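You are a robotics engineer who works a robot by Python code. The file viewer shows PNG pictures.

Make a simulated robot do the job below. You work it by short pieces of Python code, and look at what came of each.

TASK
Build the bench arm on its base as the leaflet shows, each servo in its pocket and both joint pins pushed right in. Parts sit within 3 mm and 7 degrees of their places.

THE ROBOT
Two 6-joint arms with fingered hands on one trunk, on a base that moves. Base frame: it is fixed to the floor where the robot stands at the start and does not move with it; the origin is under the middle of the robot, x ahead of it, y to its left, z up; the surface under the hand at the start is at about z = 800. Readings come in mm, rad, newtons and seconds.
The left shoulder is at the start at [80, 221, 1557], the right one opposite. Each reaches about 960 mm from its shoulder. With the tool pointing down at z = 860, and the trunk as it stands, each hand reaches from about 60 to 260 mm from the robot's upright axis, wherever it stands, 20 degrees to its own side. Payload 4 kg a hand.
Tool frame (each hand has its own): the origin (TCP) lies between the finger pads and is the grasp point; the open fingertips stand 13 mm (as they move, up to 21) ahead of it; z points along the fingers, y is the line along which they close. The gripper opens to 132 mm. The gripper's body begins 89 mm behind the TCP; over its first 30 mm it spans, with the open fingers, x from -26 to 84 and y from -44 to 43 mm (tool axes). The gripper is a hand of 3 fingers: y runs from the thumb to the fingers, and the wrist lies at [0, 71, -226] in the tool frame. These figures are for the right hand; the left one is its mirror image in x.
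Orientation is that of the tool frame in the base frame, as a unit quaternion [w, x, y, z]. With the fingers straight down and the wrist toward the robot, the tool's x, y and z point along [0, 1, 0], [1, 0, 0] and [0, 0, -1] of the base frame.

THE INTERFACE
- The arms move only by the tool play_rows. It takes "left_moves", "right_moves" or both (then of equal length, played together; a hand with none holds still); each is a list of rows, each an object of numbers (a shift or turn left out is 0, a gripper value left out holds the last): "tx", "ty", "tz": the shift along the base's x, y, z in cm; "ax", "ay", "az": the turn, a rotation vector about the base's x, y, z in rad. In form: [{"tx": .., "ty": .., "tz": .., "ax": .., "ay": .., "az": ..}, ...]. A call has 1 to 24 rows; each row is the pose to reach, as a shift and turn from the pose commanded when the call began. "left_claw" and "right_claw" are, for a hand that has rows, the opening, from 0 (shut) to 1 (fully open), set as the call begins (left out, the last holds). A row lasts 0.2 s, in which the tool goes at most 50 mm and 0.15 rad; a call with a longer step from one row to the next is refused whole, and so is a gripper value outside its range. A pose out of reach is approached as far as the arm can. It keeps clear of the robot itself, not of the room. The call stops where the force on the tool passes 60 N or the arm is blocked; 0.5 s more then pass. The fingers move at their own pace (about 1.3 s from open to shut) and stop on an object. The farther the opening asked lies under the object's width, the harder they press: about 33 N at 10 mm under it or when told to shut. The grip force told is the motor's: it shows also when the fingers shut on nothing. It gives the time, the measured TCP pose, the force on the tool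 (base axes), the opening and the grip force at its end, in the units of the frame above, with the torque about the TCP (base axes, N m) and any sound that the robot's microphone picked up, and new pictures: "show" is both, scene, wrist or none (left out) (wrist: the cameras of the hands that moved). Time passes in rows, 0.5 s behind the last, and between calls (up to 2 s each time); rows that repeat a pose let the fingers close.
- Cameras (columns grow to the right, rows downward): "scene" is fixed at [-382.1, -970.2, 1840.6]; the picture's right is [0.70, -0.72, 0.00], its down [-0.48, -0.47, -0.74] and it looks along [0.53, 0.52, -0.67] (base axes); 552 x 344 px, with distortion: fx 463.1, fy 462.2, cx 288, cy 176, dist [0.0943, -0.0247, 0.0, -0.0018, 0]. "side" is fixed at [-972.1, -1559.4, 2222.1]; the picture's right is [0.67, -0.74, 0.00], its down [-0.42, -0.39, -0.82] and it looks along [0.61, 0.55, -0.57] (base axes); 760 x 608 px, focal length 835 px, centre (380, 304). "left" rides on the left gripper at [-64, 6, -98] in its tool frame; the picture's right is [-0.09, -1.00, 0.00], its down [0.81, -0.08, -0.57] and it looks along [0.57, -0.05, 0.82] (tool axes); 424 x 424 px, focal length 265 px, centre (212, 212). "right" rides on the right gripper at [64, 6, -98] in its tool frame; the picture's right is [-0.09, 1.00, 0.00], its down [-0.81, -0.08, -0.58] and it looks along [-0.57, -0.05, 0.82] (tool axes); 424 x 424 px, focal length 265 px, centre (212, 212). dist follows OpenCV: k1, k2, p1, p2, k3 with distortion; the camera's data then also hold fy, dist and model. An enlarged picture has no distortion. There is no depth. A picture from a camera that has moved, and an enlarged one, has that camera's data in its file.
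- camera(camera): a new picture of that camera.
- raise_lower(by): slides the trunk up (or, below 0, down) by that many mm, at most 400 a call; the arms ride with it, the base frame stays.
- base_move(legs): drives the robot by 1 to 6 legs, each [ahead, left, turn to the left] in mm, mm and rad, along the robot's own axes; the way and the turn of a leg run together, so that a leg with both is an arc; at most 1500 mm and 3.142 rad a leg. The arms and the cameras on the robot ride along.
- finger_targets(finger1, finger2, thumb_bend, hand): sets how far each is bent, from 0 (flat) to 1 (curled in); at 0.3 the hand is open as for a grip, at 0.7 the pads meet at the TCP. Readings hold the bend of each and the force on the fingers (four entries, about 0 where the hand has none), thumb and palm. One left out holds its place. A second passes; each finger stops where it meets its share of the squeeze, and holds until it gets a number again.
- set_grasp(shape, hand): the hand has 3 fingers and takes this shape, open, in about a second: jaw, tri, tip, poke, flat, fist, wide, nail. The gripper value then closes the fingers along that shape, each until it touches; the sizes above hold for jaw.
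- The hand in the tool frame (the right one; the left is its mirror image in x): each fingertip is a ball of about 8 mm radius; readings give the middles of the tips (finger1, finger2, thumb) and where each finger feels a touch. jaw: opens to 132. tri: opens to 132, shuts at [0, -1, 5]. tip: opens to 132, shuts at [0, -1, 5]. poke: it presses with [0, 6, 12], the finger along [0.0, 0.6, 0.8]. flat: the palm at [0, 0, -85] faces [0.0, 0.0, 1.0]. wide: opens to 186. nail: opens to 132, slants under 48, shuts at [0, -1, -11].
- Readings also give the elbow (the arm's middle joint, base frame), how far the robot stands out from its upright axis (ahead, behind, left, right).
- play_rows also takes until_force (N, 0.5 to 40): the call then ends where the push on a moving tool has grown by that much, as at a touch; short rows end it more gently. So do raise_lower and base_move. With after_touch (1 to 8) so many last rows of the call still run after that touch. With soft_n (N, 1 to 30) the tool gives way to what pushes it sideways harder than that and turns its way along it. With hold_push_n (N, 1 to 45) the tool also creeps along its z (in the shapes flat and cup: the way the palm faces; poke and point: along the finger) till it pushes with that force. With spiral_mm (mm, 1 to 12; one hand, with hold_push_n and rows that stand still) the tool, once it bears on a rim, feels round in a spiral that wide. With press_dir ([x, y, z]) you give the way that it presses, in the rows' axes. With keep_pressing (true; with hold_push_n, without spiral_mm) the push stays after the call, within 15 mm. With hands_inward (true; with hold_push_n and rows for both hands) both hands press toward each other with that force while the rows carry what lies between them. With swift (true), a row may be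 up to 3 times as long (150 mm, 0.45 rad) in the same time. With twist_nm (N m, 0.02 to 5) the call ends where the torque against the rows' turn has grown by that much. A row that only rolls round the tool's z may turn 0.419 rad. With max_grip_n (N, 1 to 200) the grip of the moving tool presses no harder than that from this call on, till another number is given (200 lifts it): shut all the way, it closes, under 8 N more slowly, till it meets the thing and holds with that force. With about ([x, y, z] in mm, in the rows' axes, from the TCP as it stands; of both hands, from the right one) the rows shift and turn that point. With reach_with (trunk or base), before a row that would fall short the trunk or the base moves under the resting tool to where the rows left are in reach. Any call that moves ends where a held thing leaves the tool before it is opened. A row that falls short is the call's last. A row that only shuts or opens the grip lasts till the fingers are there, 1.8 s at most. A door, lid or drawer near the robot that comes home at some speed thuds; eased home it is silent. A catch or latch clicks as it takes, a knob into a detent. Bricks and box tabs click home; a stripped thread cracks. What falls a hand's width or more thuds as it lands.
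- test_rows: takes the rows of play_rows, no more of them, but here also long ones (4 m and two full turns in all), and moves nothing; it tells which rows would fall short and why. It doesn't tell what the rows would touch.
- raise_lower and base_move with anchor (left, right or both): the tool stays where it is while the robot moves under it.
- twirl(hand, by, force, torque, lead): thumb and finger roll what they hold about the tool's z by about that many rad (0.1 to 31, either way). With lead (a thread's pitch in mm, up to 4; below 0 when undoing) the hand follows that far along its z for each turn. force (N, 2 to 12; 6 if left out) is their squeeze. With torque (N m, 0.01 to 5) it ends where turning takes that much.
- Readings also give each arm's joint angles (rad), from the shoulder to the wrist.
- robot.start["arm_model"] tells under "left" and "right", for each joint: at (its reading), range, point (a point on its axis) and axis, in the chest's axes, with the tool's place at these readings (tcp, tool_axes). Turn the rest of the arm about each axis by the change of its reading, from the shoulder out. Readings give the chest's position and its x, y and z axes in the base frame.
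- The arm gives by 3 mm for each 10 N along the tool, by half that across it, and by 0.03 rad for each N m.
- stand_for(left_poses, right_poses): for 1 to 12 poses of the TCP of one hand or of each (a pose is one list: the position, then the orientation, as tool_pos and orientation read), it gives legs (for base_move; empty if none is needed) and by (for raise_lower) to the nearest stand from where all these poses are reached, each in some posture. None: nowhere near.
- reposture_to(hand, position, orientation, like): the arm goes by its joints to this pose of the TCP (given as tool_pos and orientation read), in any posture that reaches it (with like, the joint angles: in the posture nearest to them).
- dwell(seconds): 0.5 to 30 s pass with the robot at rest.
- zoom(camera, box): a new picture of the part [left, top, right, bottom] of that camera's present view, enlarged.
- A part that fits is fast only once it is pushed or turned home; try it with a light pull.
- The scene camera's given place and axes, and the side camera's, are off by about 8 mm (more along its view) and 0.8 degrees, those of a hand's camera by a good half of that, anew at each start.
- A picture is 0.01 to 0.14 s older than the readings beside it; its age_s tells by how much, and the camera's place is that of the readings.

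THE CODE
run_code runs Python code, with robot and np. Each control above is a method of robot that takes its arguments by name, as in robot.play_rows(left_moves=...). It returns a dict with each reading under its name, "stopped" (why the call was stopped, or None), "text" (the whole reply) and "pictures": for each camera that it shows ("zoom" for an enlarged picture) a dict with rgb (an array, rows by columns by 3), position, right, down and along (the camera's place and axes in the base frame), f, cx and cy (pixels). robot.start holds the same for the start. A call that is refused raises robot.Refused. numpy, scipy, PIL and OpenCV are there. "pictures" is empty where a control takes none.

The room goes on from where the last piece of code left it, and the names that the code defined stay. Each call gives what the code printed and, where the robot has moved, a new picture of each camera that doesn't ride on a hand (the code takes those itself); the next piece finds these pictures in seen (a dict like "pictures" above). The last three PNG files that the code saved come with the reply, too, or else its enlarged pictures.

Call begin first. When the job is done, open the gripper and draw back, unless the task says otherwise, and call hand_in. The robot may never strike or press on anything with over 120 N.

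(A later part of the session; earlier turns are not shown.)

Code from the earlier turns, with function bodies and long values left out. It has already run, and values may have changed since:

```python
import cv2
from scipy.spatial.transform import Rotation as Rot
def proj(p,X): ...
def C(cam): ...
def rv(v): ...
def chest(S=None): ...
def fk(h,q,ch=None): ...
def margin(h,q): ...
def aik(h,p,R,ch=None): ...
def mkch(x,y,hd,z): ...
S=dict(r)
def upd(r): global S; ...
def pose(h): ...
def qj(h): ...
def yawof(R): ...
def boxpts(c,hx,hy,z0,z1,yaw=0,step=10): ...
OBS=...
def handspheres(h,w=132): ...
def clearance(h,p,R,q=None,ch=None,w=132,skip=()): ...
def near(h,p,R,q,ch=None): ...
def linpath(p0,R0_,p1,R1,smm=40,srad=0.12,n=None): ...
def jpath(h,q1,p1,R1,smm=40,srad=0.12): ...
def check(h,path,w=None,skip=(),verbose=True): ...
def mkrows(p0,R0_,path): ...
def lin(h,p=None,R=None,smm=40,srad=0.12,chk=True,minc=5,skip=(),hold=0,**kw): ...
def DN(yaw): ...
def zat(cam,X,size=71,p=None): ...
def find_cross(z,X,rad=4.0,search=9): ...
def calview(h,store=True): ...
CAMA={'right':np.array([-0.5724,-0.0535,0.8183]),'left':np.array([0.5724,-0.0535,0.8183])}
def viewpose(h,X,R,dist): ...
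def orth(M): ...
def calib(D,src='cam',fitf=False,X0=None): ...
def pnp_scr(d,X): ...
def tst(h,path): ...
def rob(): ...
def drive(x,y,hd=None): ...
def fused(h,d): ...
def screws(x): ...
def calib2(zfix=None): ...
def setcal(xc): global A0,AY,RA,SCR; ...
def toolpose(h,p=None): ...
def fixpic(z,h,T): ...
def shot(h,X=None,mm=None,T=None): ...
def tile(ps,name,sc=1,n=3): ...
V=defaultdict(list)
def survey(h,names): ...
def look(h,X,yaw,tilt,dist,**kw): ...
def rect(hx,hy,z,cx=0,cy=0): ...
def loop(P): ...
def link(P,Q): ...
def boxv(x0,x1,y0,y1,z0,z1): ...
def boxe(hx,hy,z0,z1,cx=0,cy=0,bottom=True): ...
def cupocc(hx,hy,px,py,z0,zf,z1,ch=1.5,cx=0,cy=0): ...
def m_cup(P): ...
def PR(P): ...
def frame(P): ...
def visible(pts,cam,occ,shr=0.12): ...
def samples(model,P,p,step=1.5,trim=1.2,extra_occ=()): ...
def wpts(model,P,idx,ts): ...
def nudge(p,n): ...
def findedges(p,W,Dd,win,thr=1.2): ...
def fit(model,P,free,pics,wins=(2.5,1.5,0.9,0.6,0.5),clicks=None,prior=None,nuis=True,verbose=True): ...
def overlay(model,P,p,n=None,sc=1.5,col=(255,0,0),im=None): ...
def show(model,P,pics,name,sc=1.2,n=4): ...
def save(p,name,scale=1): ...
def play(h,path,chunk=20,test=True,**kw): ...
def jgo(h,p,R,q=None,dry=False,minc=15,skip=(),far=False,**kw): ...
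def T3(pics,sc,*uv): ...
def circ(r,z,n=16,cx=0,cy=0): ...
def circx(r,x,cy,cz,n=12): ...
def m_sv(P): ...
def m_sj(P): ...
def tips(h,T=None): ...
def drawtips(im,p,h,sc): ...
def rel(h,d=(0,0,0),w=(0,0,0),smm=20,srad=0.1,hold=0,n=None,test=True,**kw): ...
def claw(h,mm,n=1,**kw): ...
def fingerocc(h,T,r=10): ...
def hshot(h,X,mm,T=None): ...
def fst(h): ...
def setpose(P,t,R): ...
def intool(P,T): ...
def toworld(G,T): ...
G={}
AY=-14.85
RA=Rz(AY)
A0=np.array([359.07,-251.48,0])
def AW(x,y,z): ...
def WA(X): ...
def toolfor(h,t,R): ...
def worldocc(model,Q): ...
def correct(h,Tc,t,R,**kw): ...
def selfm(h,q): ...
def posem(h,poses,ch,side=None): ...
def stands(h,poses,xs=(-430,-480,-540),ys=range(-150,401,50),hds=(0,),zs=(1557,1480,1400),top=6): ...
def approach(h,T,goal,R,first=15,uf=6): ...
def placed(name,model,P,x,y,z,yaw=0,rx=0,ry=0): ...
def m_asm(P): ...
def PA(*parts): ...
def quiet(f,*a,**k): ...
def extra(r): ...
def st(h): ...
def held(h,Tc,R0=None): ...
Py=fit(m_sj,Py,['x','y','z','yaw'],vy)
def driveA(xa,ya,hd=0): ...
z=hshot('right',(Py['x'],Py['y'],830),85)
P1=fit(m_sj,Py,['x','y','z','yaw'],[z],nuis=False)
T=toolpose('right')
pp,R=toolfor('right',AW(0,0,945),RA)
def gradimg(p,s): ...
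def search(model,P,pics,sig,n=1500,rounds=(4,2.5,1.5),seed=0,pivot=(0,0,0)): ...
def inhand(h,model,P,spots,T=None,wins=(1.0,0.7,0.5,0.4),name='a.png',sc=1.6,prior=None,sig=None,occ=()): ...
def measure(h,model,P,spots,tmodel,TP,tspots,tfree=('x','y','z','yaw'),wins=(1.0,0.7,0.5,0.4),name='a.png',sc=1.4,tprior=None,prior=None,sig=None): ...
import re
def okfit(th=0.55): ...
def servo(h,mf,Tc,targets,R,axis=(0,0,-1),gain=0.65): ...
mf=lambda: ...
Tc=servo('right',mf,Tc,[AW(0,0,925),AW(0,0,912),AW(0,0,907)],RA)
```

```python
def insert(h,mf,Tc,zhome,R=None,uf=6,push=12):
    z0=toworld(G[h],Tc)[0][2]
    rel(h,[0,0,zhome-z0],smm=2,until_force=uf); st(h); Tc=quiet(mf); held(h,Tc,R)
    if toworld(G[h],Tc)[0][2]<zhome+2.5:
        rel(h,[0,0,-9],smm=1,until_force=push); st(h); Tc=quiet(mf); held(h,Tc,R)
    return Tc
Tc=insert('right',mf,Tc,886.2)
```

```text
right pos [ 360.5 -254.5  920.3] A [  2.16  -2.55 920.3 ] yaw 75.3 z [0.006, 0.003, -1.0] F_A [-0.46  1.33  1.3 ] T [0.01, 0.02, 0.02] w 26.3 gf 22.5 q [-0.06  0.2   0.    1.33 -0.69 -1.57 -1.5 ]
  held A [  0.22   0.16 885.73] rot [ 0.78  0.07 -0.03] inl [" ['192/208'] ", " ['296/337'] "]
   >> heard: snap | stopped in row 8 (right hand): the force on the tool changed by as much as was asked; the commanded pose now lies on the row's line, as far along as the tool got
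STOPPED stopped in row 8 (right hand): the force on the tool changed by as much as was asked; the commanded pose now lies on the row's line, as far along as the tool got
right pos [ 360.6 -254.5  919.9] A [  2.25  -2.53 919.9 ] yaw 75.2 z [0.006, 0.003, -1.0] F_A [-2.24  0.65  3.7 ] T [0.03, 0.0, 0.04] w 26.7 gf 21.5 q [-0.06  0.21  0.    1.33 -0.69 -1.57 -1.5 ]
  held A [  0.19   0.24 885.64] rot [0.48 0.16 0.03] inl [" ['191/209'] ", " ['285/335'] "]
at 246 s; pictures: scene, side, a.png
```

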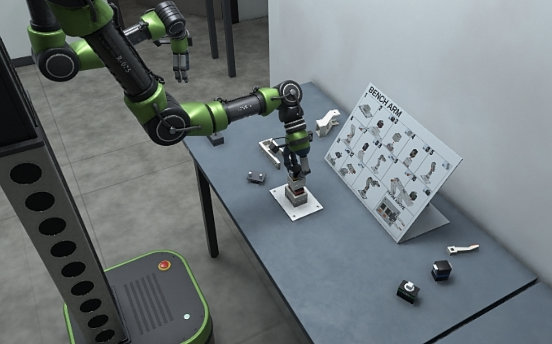

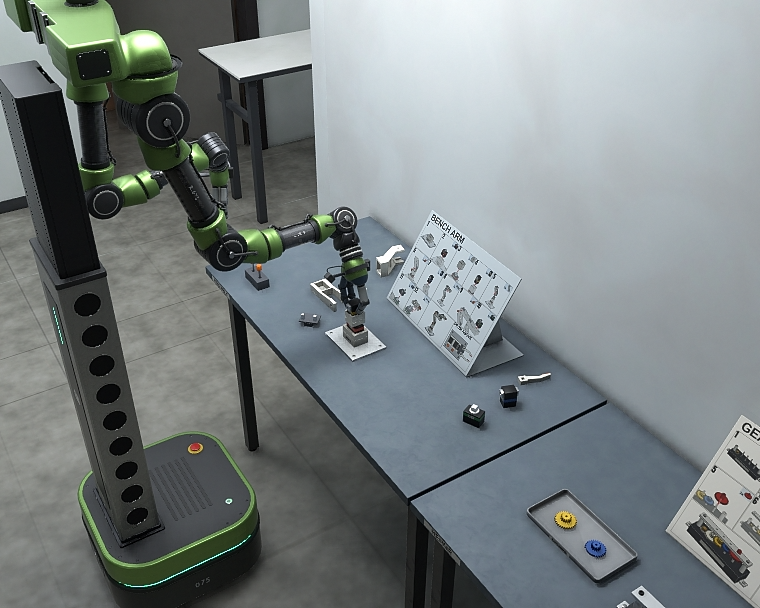

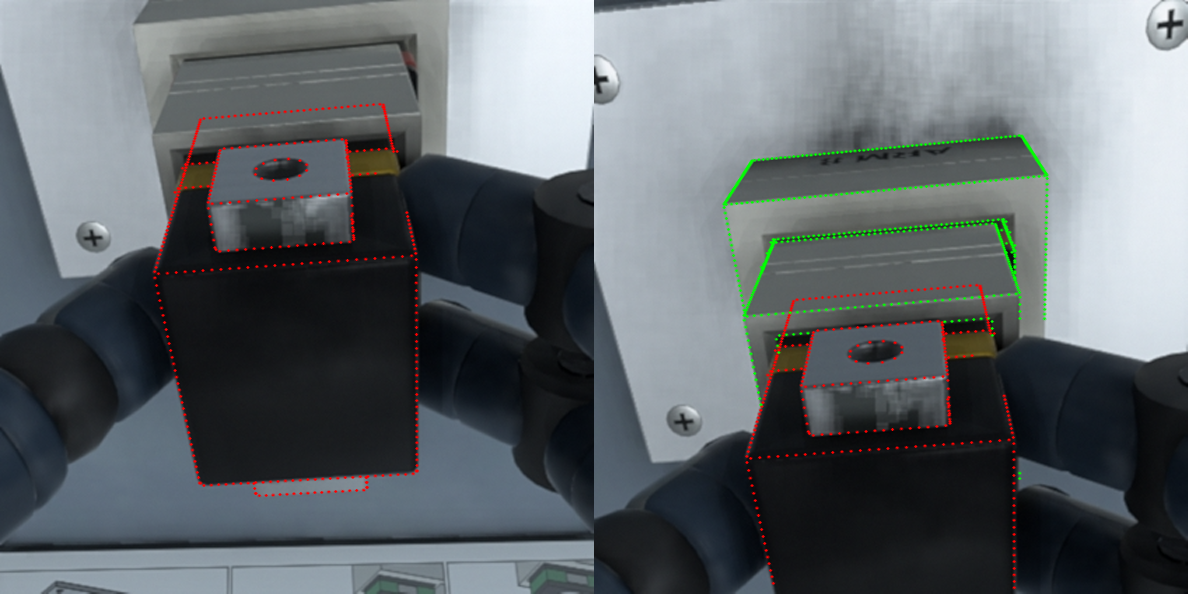

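```python
claw('right',55); rel('right',[0,0,70],smm=20); st('right')
placed('yellow',m_sj,Py,0,0,885.9)
OBS['asm']=np.vstack([boxpts(A0,23,31,800,866,AY),boxpts(A0,23,19,866,936,AY)])
def prism(poly,x0,x1): return np.array([[x,y,z] for x in(x0,x1) for y,z in poly],float)
def m_up(P):
    W=P['W']/2; o=P['o']; b=P['b']/2; zt=P['zt']; zb=P['zb']; f=P['f']/2; z1=P['z1']; z0=P['z0']; wi=P['wi']/2; wf=P['wf']/2; sl=P['sl']/2; ws=P['ws']/2
    out=[(o+b,zt),(o-b,zt),(o-b,zb),(-f,z1),(-f,z0),(f,z0),(f,z1),(o+b,zb)]; E=[];O=[]
    X=lambda x,pl:[np.array([x,y,z],float) for y,z in pl]
    for s in(-1,1):
        E+=loop(X(s*W,out))+loop(circx(P['r'],s*W,0,0))
        q=X(s*wi,out); E+=[(q[2],q[3]),(q[6],q[7])]
        q=X(s*wf,[(-f,z1),(-f,z0),(-sl,z0),(-sl,sl),(sl,sl),(sl,z0),(f,z0),(f,z1)]); E+=loop(q)
        E+=link(X(s*W,out[4:6]),X(s*wf,out[4:6]))
        O+=[prism([out[2],out[3],out[6],out[7]],s*wi,s*W),boxv(s*ws,s*W,-f,f,z0,z1),boxv(s*wf,s*W,-f,-sl,z0,z1),boxv(s*wf,s*W,sl,f,z0,z1),boxv(s*wf,s*W,-f,f,sl,z1)]
    E+=link(X(-W,out[:2]),X(W,out[:2]))+link(X(-wi,[out[2],out[7]]),X(wi,[out[2],out[7]]))
    E+=loop(rect(P['px']/2,P['py']/2,zt-1.5,0,o))+loop(rect(P['px']/2,P['py']/2,zt-P['d'],0,o))
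    O+=cupocc(W,b,P['px']/2,P['py']/2,zb,zt-P['d'],zt,1.5,0,o)+[boxv(-wi,wi,o/2-10,o/2+10,36,41)]
    return E,O
Pu=dict(W=52,o=45,b=38,zt=85.5,zb=61.5,f=32,z1=14,z0=-14,wi=41,wf=35,sl=16.6,ws=46.6,r=3.3,px=34.6,py=30.6,d=17.6)
Ud=np.array([-0.906,0.423,0]); Od=np.array([-0.423,-0.906,0]); Rl=orth(np.array([[0,0,-1.],Od,Ud]).T); print(np.linalg.det(Rl))
Pu.update(F=(np.array([754,-60.6,826.5]),Rl),x=0,y=0,z=0,yaw=0,rx=0,ry=0)
Pu=fit(m_up,Pu,['x','y','z','rx'],V['upper'],wins=(2,1.5,1))
Pu=fit(m_up,Pu,['x','y','z','rx','W','o','b','zt','zb','f','z1','z0','wi','wf','sl','r','px','py'],V['upper'],wins=(1.5,1,0.7,0.5),prior={'x':(0,0.7)})
print(frame(Pu)); show(m_up,Pu,V['upper'],'a.png',1.45)
```

```text
right pos [ 358.9 -254.   991.5] A [  0.48  -2.48 991.5 ] yaw 75.2 z [0.008, 0.001, -1.0] F_A [-0.38 -0.51  0.1 ] T [0.01, -0.01, 0.02] w 54.8 gf 0.1 q [-0.06  0.2   0.    1.55 -0.7  -1.73 -1.64]
1.0
x=-0.25±0.31 y=-0.86±0.33 z=-0.39±0.31 rx=-0.28±0.04 | inl ['474/596', '465/568', '508/611'] | nuis max 1.6
x=0.13±0.49 y=-0.73±0.36 z=-1.65±0.73 rx=-0.44±0.08 W=52.09±0.14 o=44.75±0.16 b=38.08±0.10 zt=86.73±0.25 zb=62.60±0.20 f=32.28±0.10 z1=15.22±0.11 z0=-14.90±0.13 wi=40.94±0.14 wf=35.49±0.17 sl=16.13±0.13 r=3.19±0.08 px=34.51±0.14 py=30.42±0.10 | inl ['550/599', '530/569', '575/610'] | nuis max 1.3
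(array([755.8 , -60.63, 826.37]), array([[ 0.  , -0.42, -0.91],
       [ 0.  , -0.91,  0.42],
       [-1.  ,  0.  ,  0.  ]]))
at 249 s; pictures: scene, side, a.png
```

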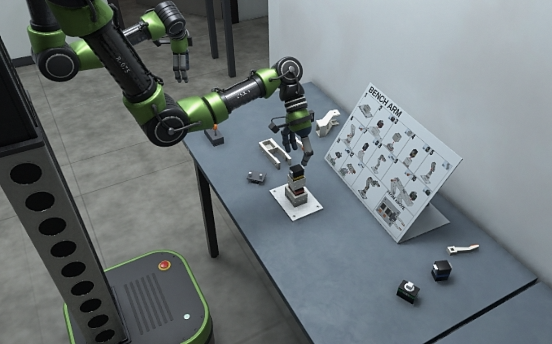

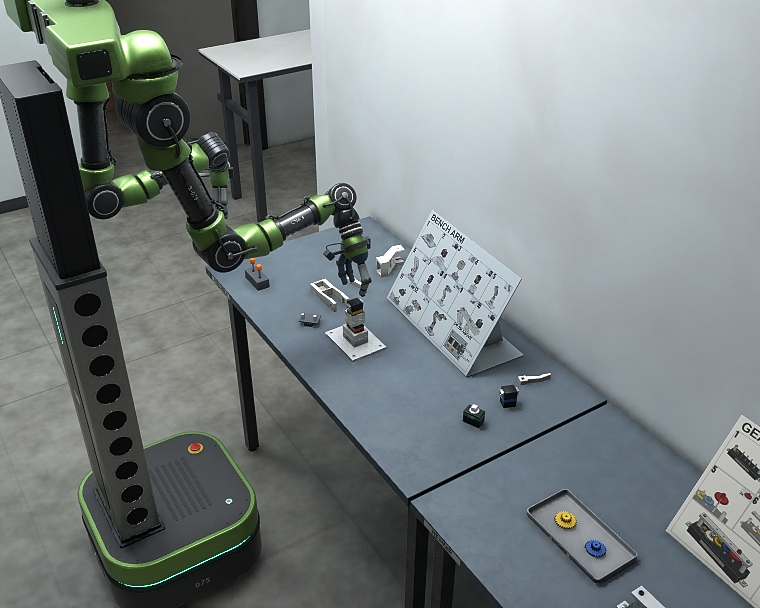

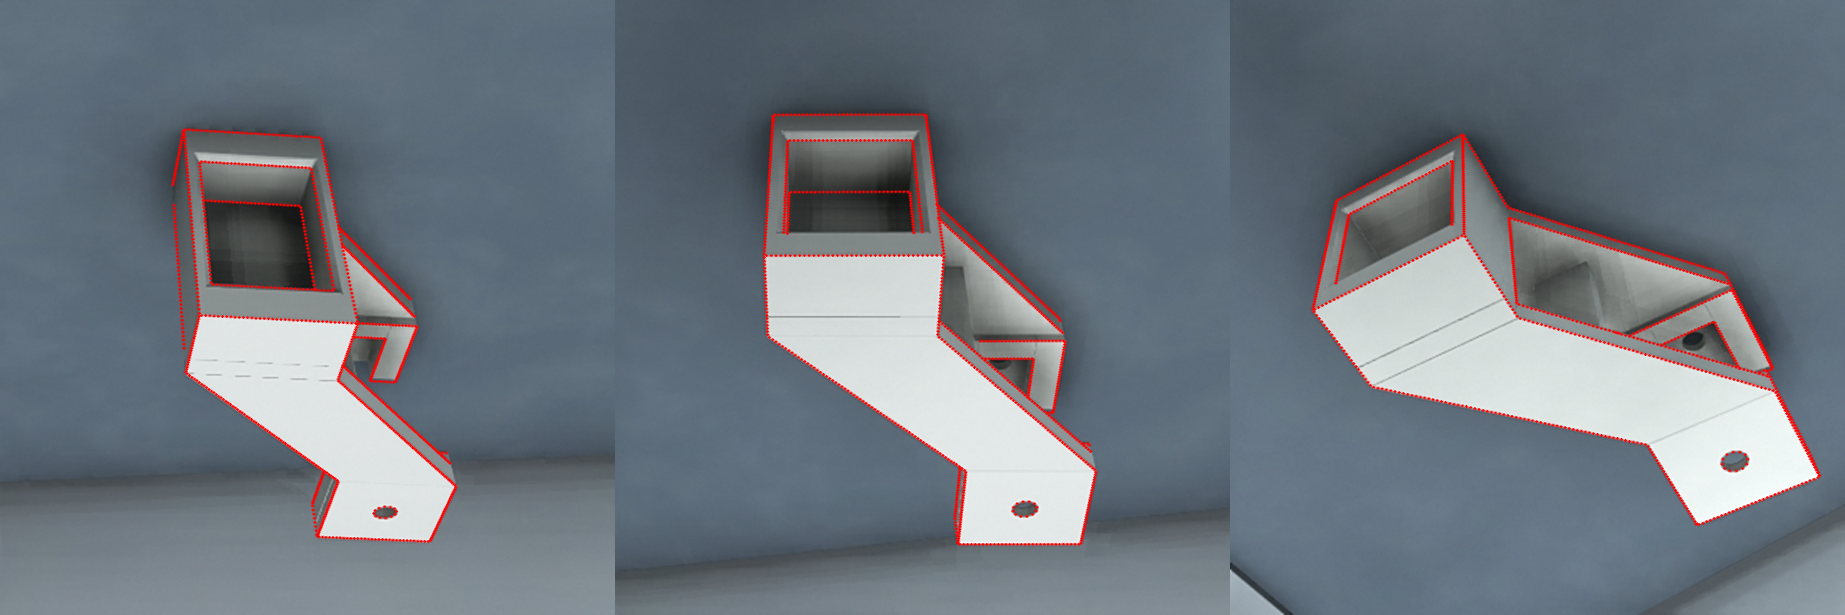

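```python
Ul=frame(Pu); Pu={k:v for k,v in Pu.items() if k not in('F','_N')}; Pu.update(ws=46.6,sl=16.4,x=0,y=0,z=0,yaw=0,rx=0,ry=0)
def upgrip(h,th):
    c,s=np.cos(np.radians(th)),np.sin(np.radians(th)); z=np.array([c,0,-s]); y=np.array([0,1. if h=='right' else -1.,0]); R=np.array([np.cross(y,z),y,z]).T
    return np.array([-1,Pu['o'],74.7])-4.5*z,R
ZS=885.9+38
for h in('left','right'):
  for th in(50,60):
    g,Rg=upgrip(h,th); pk=(Ul[0]+Ul[1]@g,Ul[1]@Rg); pl=(AW(0,0,ZS)+RA@g,RA@Rg)
    print(h,th,pk[0],pl[0],{k:int(v) for k,v in clearance(h,*pk,w=62).items() if v<80})
    stands(h,[pk,(pk[0]+[0,0,80],pk[1])],zs=(1557,1480,1400,1320),top=4); stands(h,[pl,(pl[0]+[0,0,60],pl[1])],zs=(1580,1557,1480,1400),top=4)
```

```text
left 50 [666.12 -68.8  830.27] [ 366.78 -207.23 1002.05] {'table': 9, 'upper': -4, 'fore': 70}
left [(0.82, -480, 200, 0, 1320), (0.81, -430, 150, 0, 1400), (0.79, -430, 200, 0, 1320), (0.78, -430, 250, 0, 1320)] | now -9.00
left [(0.6, -540, -150, 0, 1580), (0.55, -540, -150, 0, 1557), (0.52, -480, -150, 0, 1580), (0.49, -540, -100, 0, 1580)] | now 0.15
left 60 [665.71 -68.61 829.62] [ 367.4  -207.39 1002.5 ] {'table': 8, 'upper': -5, 'fore': 41}
left [(0.81, -430, 100, 0, 1400), (0.81, -480, 100, 0, 1320), (0.8, -430, 150, 0, 1320), (0.79, -430, 50, 0, 1400)] | now -9.00
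left [(0.45, -540, -150, 0, 1580), (0.42, -480, -150, 0, 1580), (0.4, -540, -150, 0, 1557), (0.39, -430, -150, 0, 1580)] | now 0.11
right 50 [666.12 -68.8  830.27] [ 366.78 -207.23 1002.05] {'table': 9, 'leaf': 79, 'upper': -4, 'fore': 67}
right [(0.69, -430, 400, 0, 1320), (0.66, -480, 400, 0, 1320), (0.62, -430, 350, 0, 1320), (0.61, -540, 400, 0, 1320)] | now -9.00
right [(0.63, -540, 400, 0, 1580), (0.62, -540, 300, 0, 1580), (0.62, -540, 250, 0, 1580), (0.61, -540, 350, 0, 1580)] | now 0.57
right 60 [665.71 -68.61 829.62] [ 367.4  -207.39 1002.5 ] {'table': 8, 'leaf': 79, 'upper': -7, 'fore': 39}
right [(0.49, -430, 400, 0, 1320), (0.48, -480, 400, 0, 1320), (0.44, -540, 400, 0, 1320), (0.41, -430, 350, 0, 1320)] | now -9.00
right [(0.65, -540, 400, 0, 1580), (0.64, -540, 350, 0, 1580), (0.6, -540, 400, 0, 1557), (0.58, -540, 350, 0, 1557)] | now 0.44
at 249 s; pictures: none, as the robot has not moved
```

```python
def qgo(h,q,**kw):
    q=np.array(q,float); p,R,_=fk(h,q); return jgo(h,p+[3,0,-1.5],R,q=q,**kw)
QP={'right':[0.25,-0.25,0,2.25,-0.5,-1.3,-2.0],'left':[0.1,-0.2,0,2.25,-0.5,-1.3,-2.0]}
for h in QP: p,R,pts=fk(h,QP[h]); print(h,WA(p),R[:,2],selfm(h,np.array(QP[h])))
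g,Rg=upgrip('left',55); pk=(Ul[0]+Ul[1]@g,Ul[1]@Rg); pl=(AW(0,0,ZS)+RA@g,RA@Rg)
for xa,ya,z in((-430,100,1400),(-430,50,1430),(-450,0,1400),(-500,-100,1557),(-450,0,1580)):
    o=AW(xa,ya,0); ch=mkch(o[0],o[1],AY,z); print(xa,ya,z,posem('left',[pk],ch),posem('left',[pl],ch))
```

```text
right [ -91.29  -88.22 1089.44] [ 0.38 -0.07 -0.92] 0.781241728400534
left [ -50.99  555.47 1109.71] [ 0.39 -0.19 -0.9 ] 0.9700785904789255
-430 100 1400 (np.float64(0.849495468215661), [array([ 0.08,  0.15,  0.  ,  1.3 ,  1.12, -1.06,  0.55])]) (np.float64(-0.20432360540299577), [array([-1.01,  0.16,  0.  ,  1.97, -1.1 , -2.21, -1.  ])])
-430 50 1430 (np.float64(0.6971825168631391), [array([ 0.2 ,  0.2 ,  0.  ,  1.15,  1.17, -1.11,  0.39])]) (np.float64(-0.11906107152888801), [array([-0.94,  0.03,  0.  ,  2.04, -1.05, -2.13, -0.97])])
-450 0 1400 (np.float64(0.6907730286874127), [array([ 0.29,  0.27,  0.  ,  1.14,  1.14, -1.23,  0.41])]) (np.float64(-0.06900642045028649), [array([-0.8 , -0.  ,  0.  ,  2.17, -1.06, -2.08, -1.13])])
-500 -100 1557 (-9, None) (np.float64(0.45565696198920014), [array([-0.47, -0.16,  0.  ,  1.86, -0.89, -1.55, -0.92])])
-450 0 1580 (-9, None) (np.float64(0.2376750008795283), [array([-0.8 , -0.11,  0.  ,  1.74, -0.89, -1.77, -0.66])])
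at 249 s; pictures: none, as the robot has not moved
```

```python
qgo('right',QP['right']); qgo('left',QP['left'])
driveA(-430,100)
pre=pk[0]-pk[1][:,2]*60+[0,0,60]
jgo('left',pre+[0,0,157],pk[1],far=True,left_claw=0.5); st('left'); st('right')
def trunk(z):
    by=z-S['chest position'][2]
    for h in('left','right'):
        p,R=pose(h); c,Rc=chest()
        for dz in np.linspace(0,by,6)[1:]:
            cl=clearance(h,p+[0,0,dz],R,qj(h),(c+[0,0,dz],Rc),w=S[h+'_gripper_width'])
            if by<0 and min(cl.values())<20: raise Exception((h,cl))
    r=upd(robot.raise_lower(by=float(by))); extra(r); print('chest',S['chest position'])
trunk(1400); st('left'); st('right')
z=hshot('left',Ul[0]+Ul[1]@[0,25,45],150); U1=dict(Pu,F=Ul); U1=fit(m_up,search(m_up,U1,[z],dict(x=1,y=1,z=1),n=300),['x','y','z','rx'],[z],nuis=False,wins=(1,0.7,0.5))
p=shot('left'); tile([overlay(m_up,U1,z,None,1.5),drawtips(overlay(m_up,U1,p,None,1.5),p,'left',1.5)],'a.png')
```

```text
path n 5 margin 0.33 jump 0.16 qend [ 0.24 -0.24  0.    2.24 -0.51 -1.29 -1.99] {'table': 186, 'leaf': 251, 'asm': 51, 'pins': 380, 'upper': 348, 'wall': 375, 'green': 372, 'blue': 409, 'fore': 213, 'palm': 182}
path n 5 margin 0.33 jump 0.05 qend [ 0.1  -0.19  0.    2.24 -0.5  -1.29 -2.  ] {'table': 206, 'leaf': 527, 'asm': 508, 'pins': 146, 'upper': 420, 'wall': 412, 'green': 956, 'blue': 975, 'fore': 315, 'palm': 393}
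robot (array([-31.93, -45.2 ]), np.float64(-15.082745922518084)) [-32.2, -47.6, -0.265] None
A [-430.81   99.18    0.  ]
path n 33 margin 0.34 jump 0.10 qend [ 0.12  0.01  0.    1.75  1.   -1.24  0.82] {'table': 260, 'leaf': 160, 'asm': 286, 'pins': 251, 'upper': 209, 'wall': 156, 'green': 672, 'blue': 664, 'fore': 261, 'palm': 312}
left pos [ 622.5  -50.  1081.8] A [ 202.99  262.26 1081.8 ] yaw 65.3 z [0.744, -0.344, -0.574] F_A [-0.32 -1.53 -0.8 ] T [0.02, -0.03, 0.03] w 64.4 gf 0.1 q [ 0.12 -0.01  0.    1.77  1.   -1.24  0.83]
right pos [ 314.3 -500.8 1085.7] A [  20.62 -252.47 1085.7 ] yaw 90.3 z [0.381, -0.074, -0.922] F_A [-0.2   0.36 -0.3 ] T [0.02, 0.01, -0.01] w 54.8 gf 0.1 q [ 0.25 -0.26  0.    2.25 -0.5  -1.28 -2.  ]
chest [-25.6, -48.5, 1401.8]
left pos [621.1 -49.2 926. ] A [201.44 262.68 926.  ] yaw 65.3 z [0.744, -0.344, -0.574] F_A [-0.63 -0.37  0.2 ] T [-0.01, -0.01, 0.02] w 64.4 gf 0.0 q [ 0.12 -0.01  0.    1.77  1.   -1.24  0.83]
right pos [ 313.5 -501.2  930.4] A [  19.95 -253.06  930.4 ] yaw 90.3 z [0.381, -0.074, -0.922] F_A [ 0.34 -0.12 -0.6 ] T [0.0, 0.0, 0.0] w 54.8 gf 0.1 q [ 0.26 -0.26  0.    2.25 -0.5  -1.28 -2.  ]
x=0.64±0.10 y=1.33±0.04 z=1.23±0.06 rx=-0.00±0.03 | inl ['476/512'] | nuis max 0.0
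at 265 s; pictures: scene, side, a.png
```

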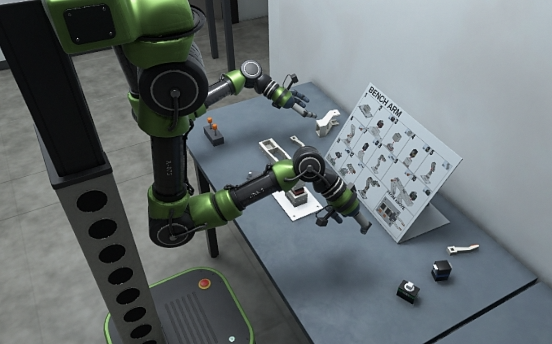

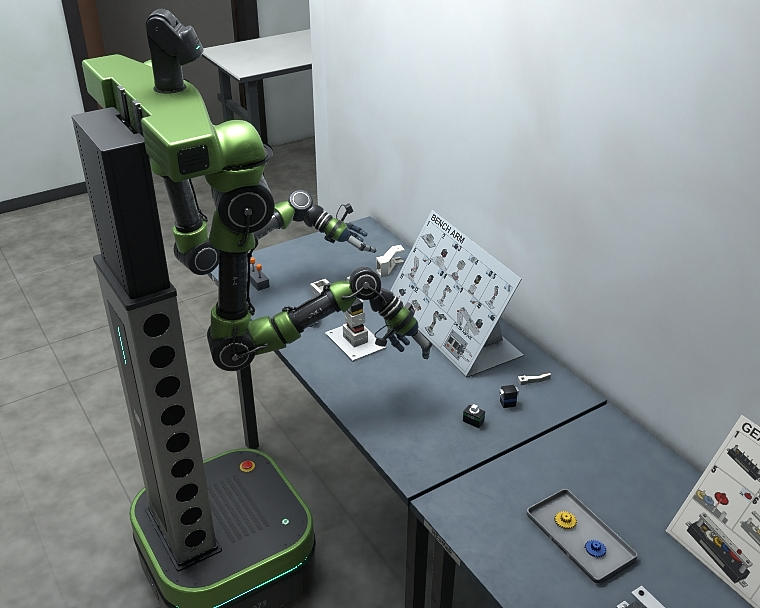

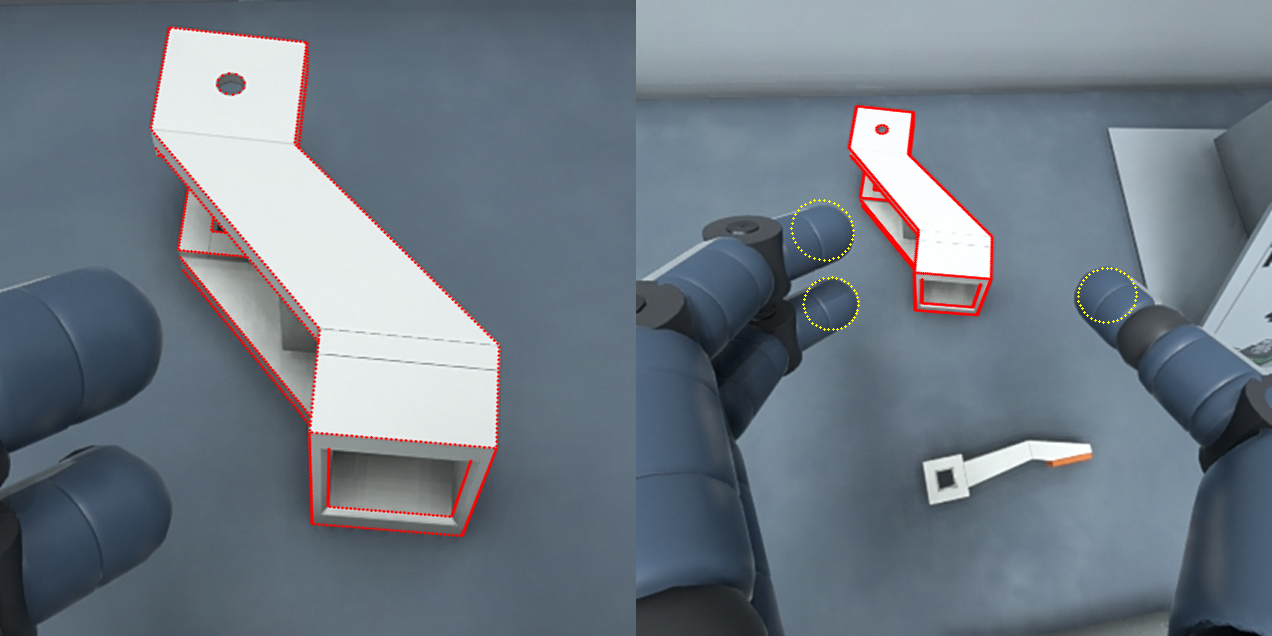

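```python
g[0]=0; Ul=frame(U1); pk=(Ul[0]+Ul[1]@g,Ul[1]@Rg)
lin('left',pk[0]-pk[1][:,2]*28,pk[1],skip=('upper',),smm=20,hold=2)
z=hshot('left',Ul[0]+Ul[1]@[0,25,45],150); U1=dict(Pu,F=Ul); U1=fit(m_up,search(m_up,U1,[z],dict(x=1,y=1,z=1),n=300),['x','y','z','rx'],[z],nuis=False,wins=(1,0.7,0.5))
Ul=frame(U1); pk=(Ul[0]+Ul[1]@g,Ul[1]@Rg)
approach('left',z['T'],*pk,first=10)
z=hshot('left',Ul[0]+Ul[1]@[0,25,45],150); U1=dict(Pu,F=Ul); U1=fit(m_up,search(m_up,U1,[z],dict(x=1,y=1,z=1),n=300),['x','y','z','rx'],[z],nuis=False,wins=(1,0.7,0.5))
Ul=frame(U1); print('tips in part',(tips('left',z['T'])-Ul[0])@Ul[1], 'want',g,(z['T'][0]-Ul[0])@Ul[1])
p=shot('left'); tile([overlay(m_up,U1,z,None,1.5),drawtips(overlay(m_up,U1,p,None,1.5),p,'left',1.5)],'a.png')
```

```text
x=-0.89±0.08 y=-0.92±0.04 z=-0.38±0.06 rx=-0.04±0.04 | inl ['468/488'] | nuis max 0.0
  approach [ 21.28  -9.01 -14.7 ] [0.07 0.09 0.09]
left pos [664.1 -69.9 825.6] A [248.31 253.69 825.6 ] yaw 65.4 z [0.743, -0.342, -0.575] F_A [-0.1   0.39  0.1 ] T [0.01, 0.0, -0.02] w 64.4 gf 0.1 q [ 0.09  0.14  0.    1.31  1.12 -1.06  0.55]
x=0.90±0.08 y=1.51±0.04 z=-0.03±0.05 rx=0.00±0.04 | inl ['410/448'] | nuis max 0.0
tips in part [[-6.84  4.54 67.26]
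 [12.73  4.93 80.99]
 [ 1.45 87.03 75.69]] want [ 0.   44.75 78.39] [-0.09 44.82 78.56]
at 268 s; pictures: scene, side, a.png
```

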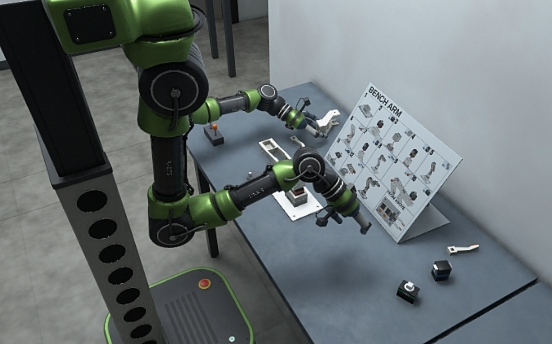

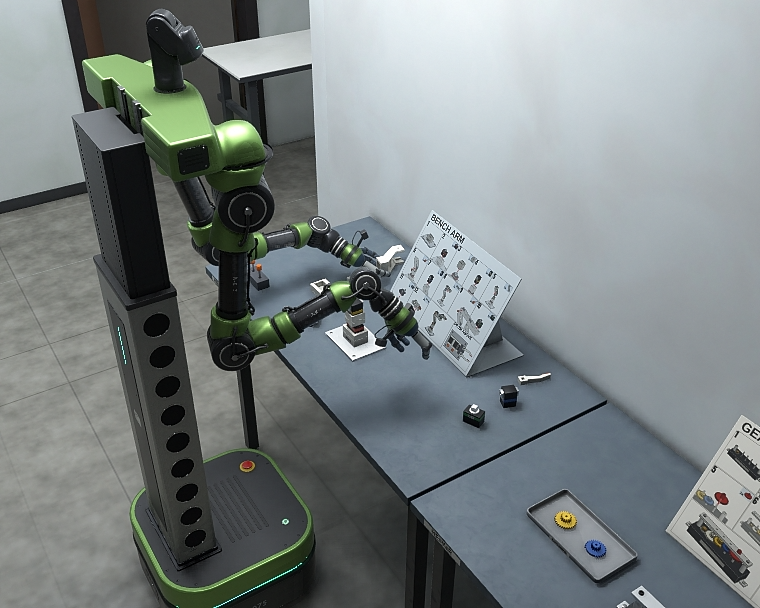

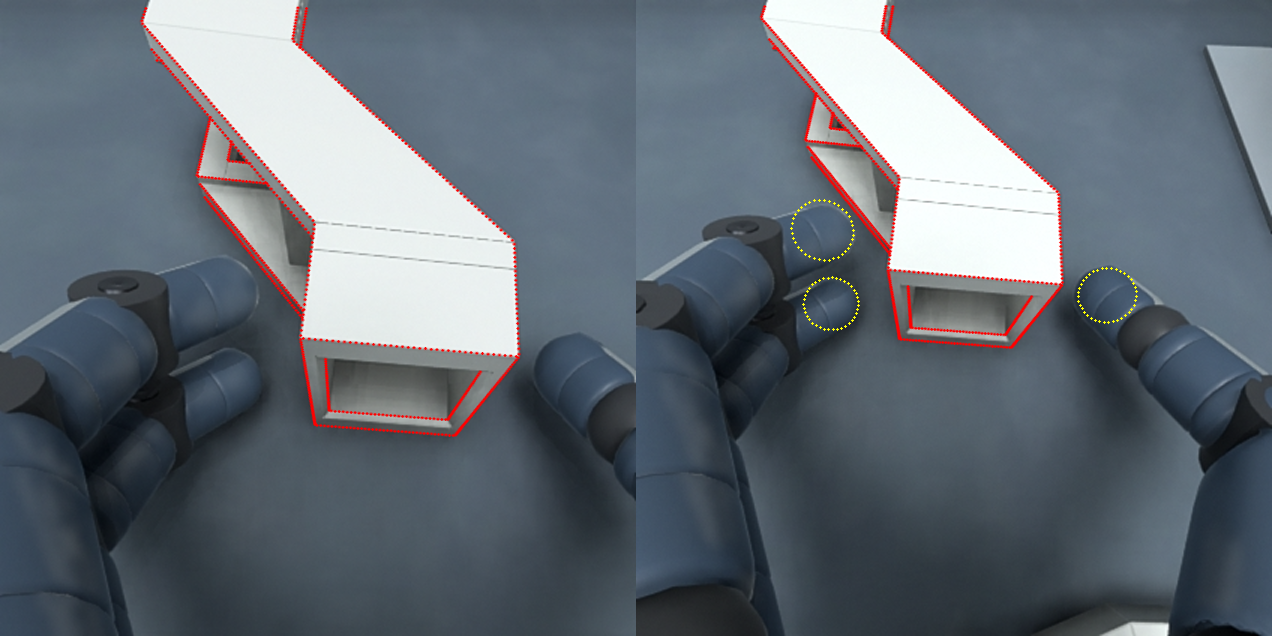

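```python
claw('left',0,max_grip_n=30); claw('left',0,3); fst('left')
T=toolpose('left'); G['left']=intool(U1,z['T']); sp_up=[((0,25,45),150)]
inhand('left',m_up,Pu,sp_up,T=T,sig=1.2,name=None)
rel('left',[0,0,16],smm=5); rel('left',[-20,10,70],smm=20); fst('left'); OBS.pop('upper')
inhand('left',m_up,Pu,sp_up,sig=1.2);
```

```text
fingers [14.2, 14.2, 0.0, 0.1, 28.2, 0.0] [[-12.3, 24.1, 5.7], [12.2, 24.6, 4.6], [0.7, -24.0, 2.1]] w 35.6 gf 30.4 F [0.3, -0.2, 0.0]
x=-0.39±0.09 y=1.23±0.04 z=0.29±0.05 yaw=0.99±0.07 rx=0.93±0.04 ry=0.35±0.07 | inl ['369/401'] | nuis max 0.0
  in tool [-45.19  43.72  63.82] axes [[0.815, -0.005, 0.579], [-0.017, -1.0, 0.015], [0.579, -0.022, -0.815]]
  fingers [14.0, 13.9, 0.1, 0.1, 27.9, 0.1] [[-12.1, 25.1, 5.4], [11.4, 24.0, 5.1], [0.7, -24.0, 2.1]] w 35.6 gf 30.5 F [0.2, 0.2, -0.2]
x=1.33±0.09 y=0.14±0.04 z=-0.18±0.05 yaw=0.06±0.07 rx=0.10±0.04 ry=-0.91±0.06 | inl ['397/405'] | nuis max 0.0
  in tool [-44.21  43.55  64.73] axes [[0.824, -0.005, 0.566], [-0.018, -1.0, 0.017], [0.566, -0.024, -0.824]]
at 274 s; pictures: scene, side, a.png
```

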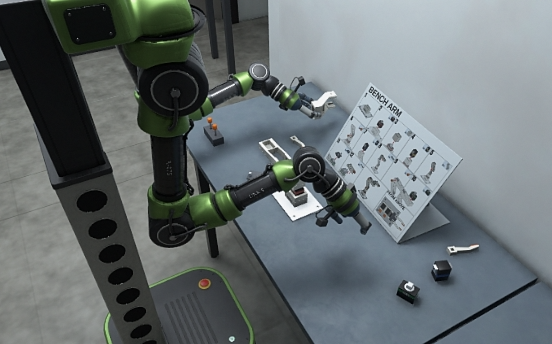

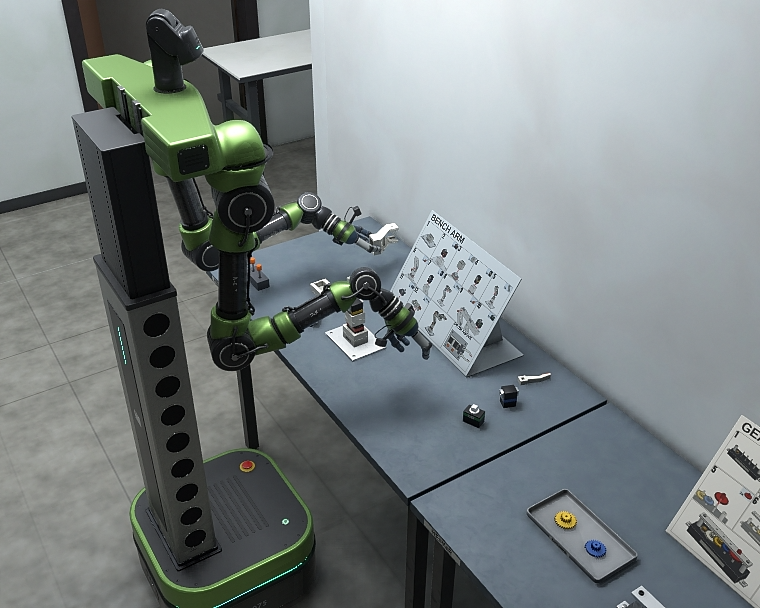

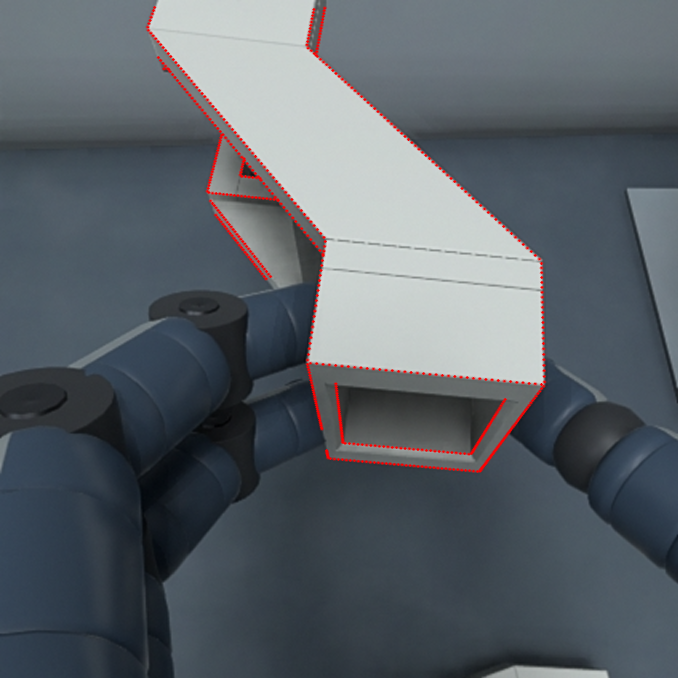

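```python
HELD={'left':None,'right':None}
_hs=handspheres
def handspheres(h,w=132):
    L=_hs(h,w)
    if HELD[h] is not None: L=np.vstack([L,np.c_[HELD[h][:,:3]@G[h][1].T+G[h][0],HELD[h][:,3]]])
    return L
HELD['left']=np.array([[x,y,z,22] for x in(-12,12) for y,z in((0,0),(15,25),(30,50),(45,72))],float)
def armpts(h,p=None,R=None,q=None):
    if p is None: p,R=pose(h); q=qj(h)
    Hs=handspheres(h,S[h+'_gripper_width']); c=Hs[:,:3]@R.T+p; _,_,pts=fk(h,q); t=np.linspace(0,1,8)[:,None]
    return np.vstack([c,pts[3]*(1-t)+pts[5]*t,pts[1]*(1-t)+pts[3]*t]),np.r_[Hs[:,3],[55]*8,[65]*8]
def armdist(a,b): return float((np.linalg.norm(a[0][:,None]-b[0][None],axis=2)-a[1][:,None]-b[1][None]).min())
trunk(1557)
pp,R=toolfor('left',AW(50,200,1020),RA); pth=jgo('left',pp,R,dry=True); print(np.array([np.r_[WA(p),R_[:,2]*100] for p,R_ in pth])[::4].round().tolist())
jgo('left',pp,R,far=True,minc=50); fst('left')
driveA(-500,-100); st('left'); st('right')
inhand('left',m_up,Pu,sp_up,sig=1.2);
```

```text
chest [-25.7, -48.7, 1554.5]
path n 28 margin 0.28 jump 0.08 qend [-0.47 -0.17  0.    2.16 -0.88 -1.73 -1.16] {'table': 195, 'leaf': 71, 'asm': 141, 'pins': 235, 'wall': 60, 'green': 535, 'blue': 532, 'fore': 164, 'palm': 179}
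[[224.0, 254.0, 1067.0, 76.0, -33.0, -55.0], [212.0, 234.0, 1069.0, 81.0, -35.0, -47.0], [196.0, 215.0, 1072.0, 81.0, -42.0, -42.0], [174.0, 198.0, 1072.0, 76.0, -49.0, -43.0], [147.0, 190.0, 1071.0, 69.0, -53.0, -50.0], [115.0, 196.0, 1072.0, 61.0, -49.0, -62.0], [79.0, 219.0, 1082.0, 56.0, -34.0, -76.0]]
path n 28 margin 0.28 jump 0.08 qend [-0.47 -0.17  0.    2.16 -0.88 -1.73 -1.16] {'table': 195, 'leaf': 71, 'asm': 141, 'pins': 235, 'wall': 60, 'green': 535, 'blue': 532, 'fore': 164, 'palm': 179}
  fingers [13.8, 13.7, 0.0, 0.1, 27.4, 0.1] [[-12.1, 25.1, 5.4], [11.4, 24.0, 5.1], [0.7, -25.1, 2.8]] w 35.4 gf 30.4 F [-0.1, 0.2, -0.4]
robot (array([-150.83, -222.09]), np.float64(-15.18275655091385)) [-147.4, -220.2, -0.267] None
A [-500.4  -102.27    0.  ]
left pos [ 351.8 -201.7 1098.7] A [ -19.79   46.25 1098.7 ] yaw -105.8 z [0.54, -0.166, -0.825] F_A [ 0.16 -0.99 -0.7 ] T [0.06, -0.02, 0.01] w 35.4 gf 30.2 q [-0.48 -0.17  0.    2.17 -0.88 -1.74 -1.15]
right pos [ 193.  -676.9 1083.7] A [ -51.49 -453.77 1083.7 ] yaw 90.3 z [0.381, -0.073, -0.922] F_A [-0.07 -1.67  0.1 ] T [-0.01, 0.02, 0.02] w 54.8 gf 0.1 q [ 0.25 -0.26  0.    2.25 -0.5  -1.28 -2.  ]
x=-0.96±0.11 y=0.40±0.05 z=-0.22±0.06 yaw=-0.69±0.09 rx=-0.15±0.05 ry=0.16±0.08 | inl ['283/408'] | nuis max 0.0
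  in tool [-45.13  43.17  64.36] axes [[0.822, 0.003, 0.569], [-0.006, -1.0, 0.014], [0.569, -0.015, -0.822]]
at 285 s; pictures: scene, side, a.png
```

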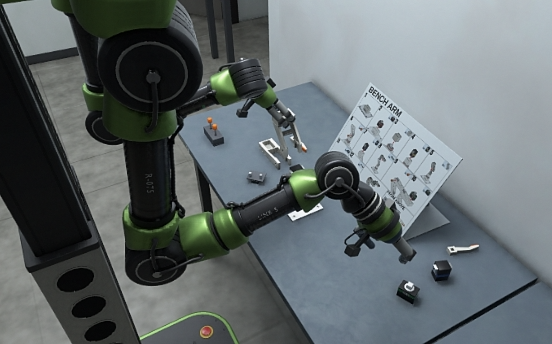

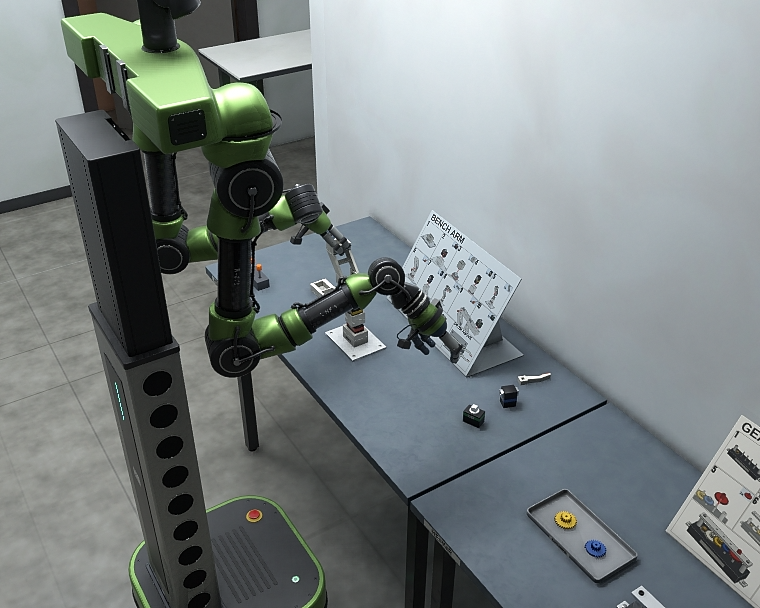

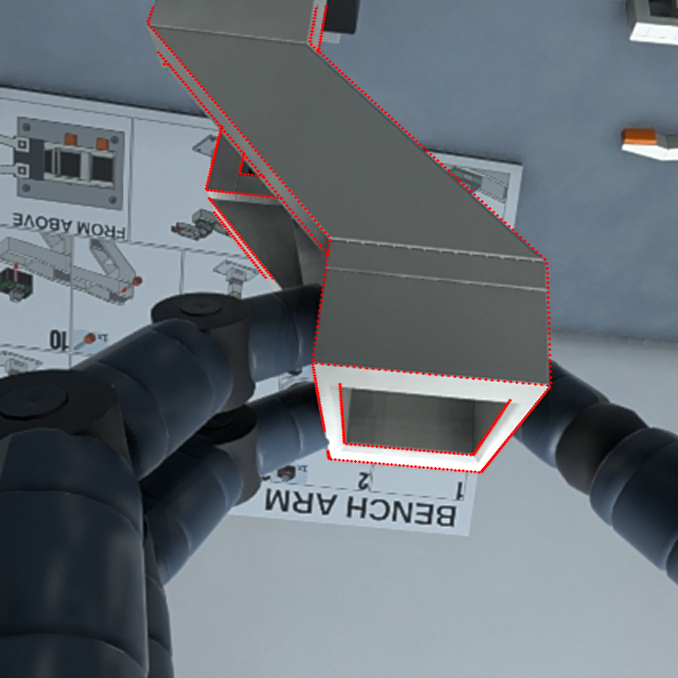

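```python
def obsposes(h,X,azs,els,dist=210,other=None,top=4,minc=25,rolls=range(0,360,15)):
    o='left' if h=='right' else 'right'; others=other or [armpts(o)]; out=[]
    for az in azs:
        for el in els:
            v=RA@np.array([np.cos(np.radians(az))*np.cos(np.radians(el)),np.sin(np.radians(az))*np.cos(np.radians(el)),-np.sin(np.radians(el))])
            R1=Rot.align_vectors([v],[CAMA[h]])[0].as_matrix()
            for roll in rolls:
                R=rv(v*np.radians(roll))@R1; p=viewpose(h,X,R,dist)
                for q in aik(h,p,R)[:2]:
                    m=min(margin(h,q),q[3]-0.45,selfm(h,q)+0.1,abs(q[5])-0.15)
                    if m<0.1: continue
                    cl=min(clearance(h,p,R,q).values()); ad=min(armdist(armpts(h,p,R,q),a) for a in others)
                    if min(cl,ad)<minc: continue
                    out.append((min(m,0.4)+min(cl,ad,70)/150-0.08*np.abs(q-qj(h)).max(),az,el,roll,m,cl,ad,q,p,R))
    out.sort(key=lambda t:-t[0])
    for t in out[:top]: print('az %d el %d roll %d m %.2f cl %d arm %d'%t[1:7],t[7],WA(t[8]))
    return out
lp=toolfor('left',AW(0,0,ZS),RA); la=[armpts('left',*lp,near('left',*lp,qj('left'))),armpts('left')]
ob=obsposes('right',AW(0,5,945),(45,60,75),(5,15,25),other=la,top=6)
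```

```text
az 75 el 15 roll 105 m 0.45 cl 76 arm 56 [-0.37 -0.17  0.    1.72  0.11 -0.6  -2.37] [-23.61 -82.55 965.43]
az 60 el 5 roll 90 m 0.39 cl 78 arm 55 [-0.41 -0.24  0.    1.7  -0.08 -0.54 -1.77] [-47.33 -74.86 949.52]
az 75 el 5 roll 120 m 0.56 cl 71 arm 57 [-0.21 -0.07  0.    1.54  0.52 -0.8  -2.44] [-25.61 -84.22 949.75]
az 75 el 5 roll 105 m 0.41 cl 73 arm 56 [-0.26 -0.15  0.    1.6   0.51 -0.56 -2.58] [-24.73 -84.49 949.44]
az 45 el 5 roll 60 m 0.61 cl 79 arm 54 [-0.71 -0.29  0.    1.73 -0.82 -0.76 -0.89] [-66.16 -60.14 949.44]
az 75 el 15 roll 120 m 0.69 cl 74 arm 49 [-0.32 -0.09  0.    1.68  0.19 -0.84 -2.29] [-24.53 -82.26 965.59]
at 285 s; pictures: none, as the robot has not moved
```

```python
t_=ob[4]; pth=jgo('right',t_[8],t_[9],q=t_[7],dry=True); q=qj('right'); md=1e9
for p_,R_ in pth: q=near('right',p_,R_,q); md=min(md,armdist(armpts('right',p_,R_,q),armpts('left')))
print('arm dist',md); assert md>30
jgo('right',t_[8],t_[9],q=t_[7],right_claw=1.0)
pp,R=toolfor('left',AW(0,0,975),RA); lin('left',pp,R,smm=15,hold=2)
def observe(ho,h,model,P,spots,tspots,parts=None,own=None,name='a.png',sc=1.5,wins=(1.0,0.7,0.5,0.4),rs=0.4):
    To=toolpose(ho); T=toolpose(h); TP=PA(*(parts or ())); tt,tR=frame(TP); U=dict(TP,x=0,y=0,z=0,yaw=0,rx=0,ry=0,F=(tt,tR))
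    if own: inhand(h,model,P,own,T=T,name=None,occ=worldocc(m_asm,U))
    t,R=toworld(G[h],T); Q=dict(P,x=0,y=0,z=0,yaw=0,rx=0,ry=0,F=(t,R)); fo=fingerocc(h,T)
    zs=[hshot(ho,t+R@np.array(c,float),mm,To) for c,mm in spots]; ts=[hshot(ho,tt+tR@np.array(c,float),mm,To) for c,mm in tspots]
    za=[dict(z,occ=z['occ']+fo+worldocc(m_asm,U)) for z in zs]
    Q=search(model,Q,za,dict(x=1.3,y=1.3,z=1.3),n=500)
    Q=fit(model,Q,['x','y','z','yaw','rx','ry'],za,nuis=False,wins=wins,prior=dict(x=(0,1.5),y=(0,1.5),z=(0,1.5),yaw=(0,rs),rx=(0,rs),ry=(0,rs)))
    tb=[dict(z,occ=z['occ']+fo+worldocc(model,Q)) for z in ts]
    U=search(m_asm,U,tb,dict(x=1,y=1,z=1),n=300)
    U=fit(m_asm,U,['x','y','z','yaw'],tb,nuis=False,wins=wins,prior={'x':(0,1.0),'y':(0,1.0),'z':(0,1.0),'yaw':(0,0.2)})
    ut,uR=frame(U); Rc=tR@uR.T; c0=ut+uR@np.array(tspots[0][0],float); c1=tt+tR@np.array(tspots[0][0],float)
    t,R=frame(Q); t=Rc@(t-c0)+c1; R=Rc@R
    print('  held in A:',WA(t),'rot(deg, A axes)',np.degrees(Rot.from_matrix(RA.T@R).as_rotvec()))
    if name: tile([overlay(m_asm,U,dict(z,occ=z['occ']+fo+worldocc(model,Q)),None,sc,(0,255,0),overlay(model,Q,dict(z,occ=z['occ']+fo+worldocc(m_asm,U)),None,sc)) for z in zs+ts],name)
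    Rt=R@G[h][1].T; return t-Rt@G[h][0],Rt
mf=lambda: observe('right','left',m_up,Pu,[((0,8,15),100)],[((0,0,905),95)],own=sp_up)
Tc=mf(); save(C('right'),'b.png',1.5)
```

```text
path n 13 margin 0.38 jump 0.11 qend [-0.71 -0.29  0.    1.73 -0.82 -0.76 -0.89] {'table': 133, 'leaf': 213, 'asm': 55, 'pins': 404, 'wall': 361, 'green': 187, 'blue': 236, 'fore': 239, 'palm': 169}
arm dist 53.6910515455301
path n 13 margin 0.38 jump 0.11 qend [-0.71 -0.29  0.    1.73 -0.82 -0.76 -0.89] {'table': 133, 'leaf': 213, 'asm': 55, 'pins': 404, 'wall': 361, 'green': 187, 'blue': 236, 'fore': 239, 'palm': 169}
x=-0.98±0.12 y=-1.29±0.05 z=1.68±0.06 yaw=-1.53±0.09 rx=-2.12±0.05 ry=-0.15±0.08 | inl ['301/411'] | nuis max 0.0
  in tool [-44.98  44.49  62.45] axes [[0.824, 0.004, 0.567], [0.021, -1.0, -0.023], [0.567, 0.031, -0.823]]
x=1.05±0.21 y=1.23±0.20 z=0.88±0.04 yaw=-0.20±0.10 rx=-0.03±0.08 ry=0.04±0.08 | inl ['331/454'] | nuis max 0.0
x=-0.41±0.13 y=-0.05±0.11 z=0.85±0.06 yaw=0.00±0.13 | inl ['346/503'] | nuis max 0.0
  held in A: [  0.41  -0.06 976.57] rot(deg, A axes) [-2.18 -0.2  -1.9 ]
at 290 s; pictures: scene, side, a.png, b.png
```

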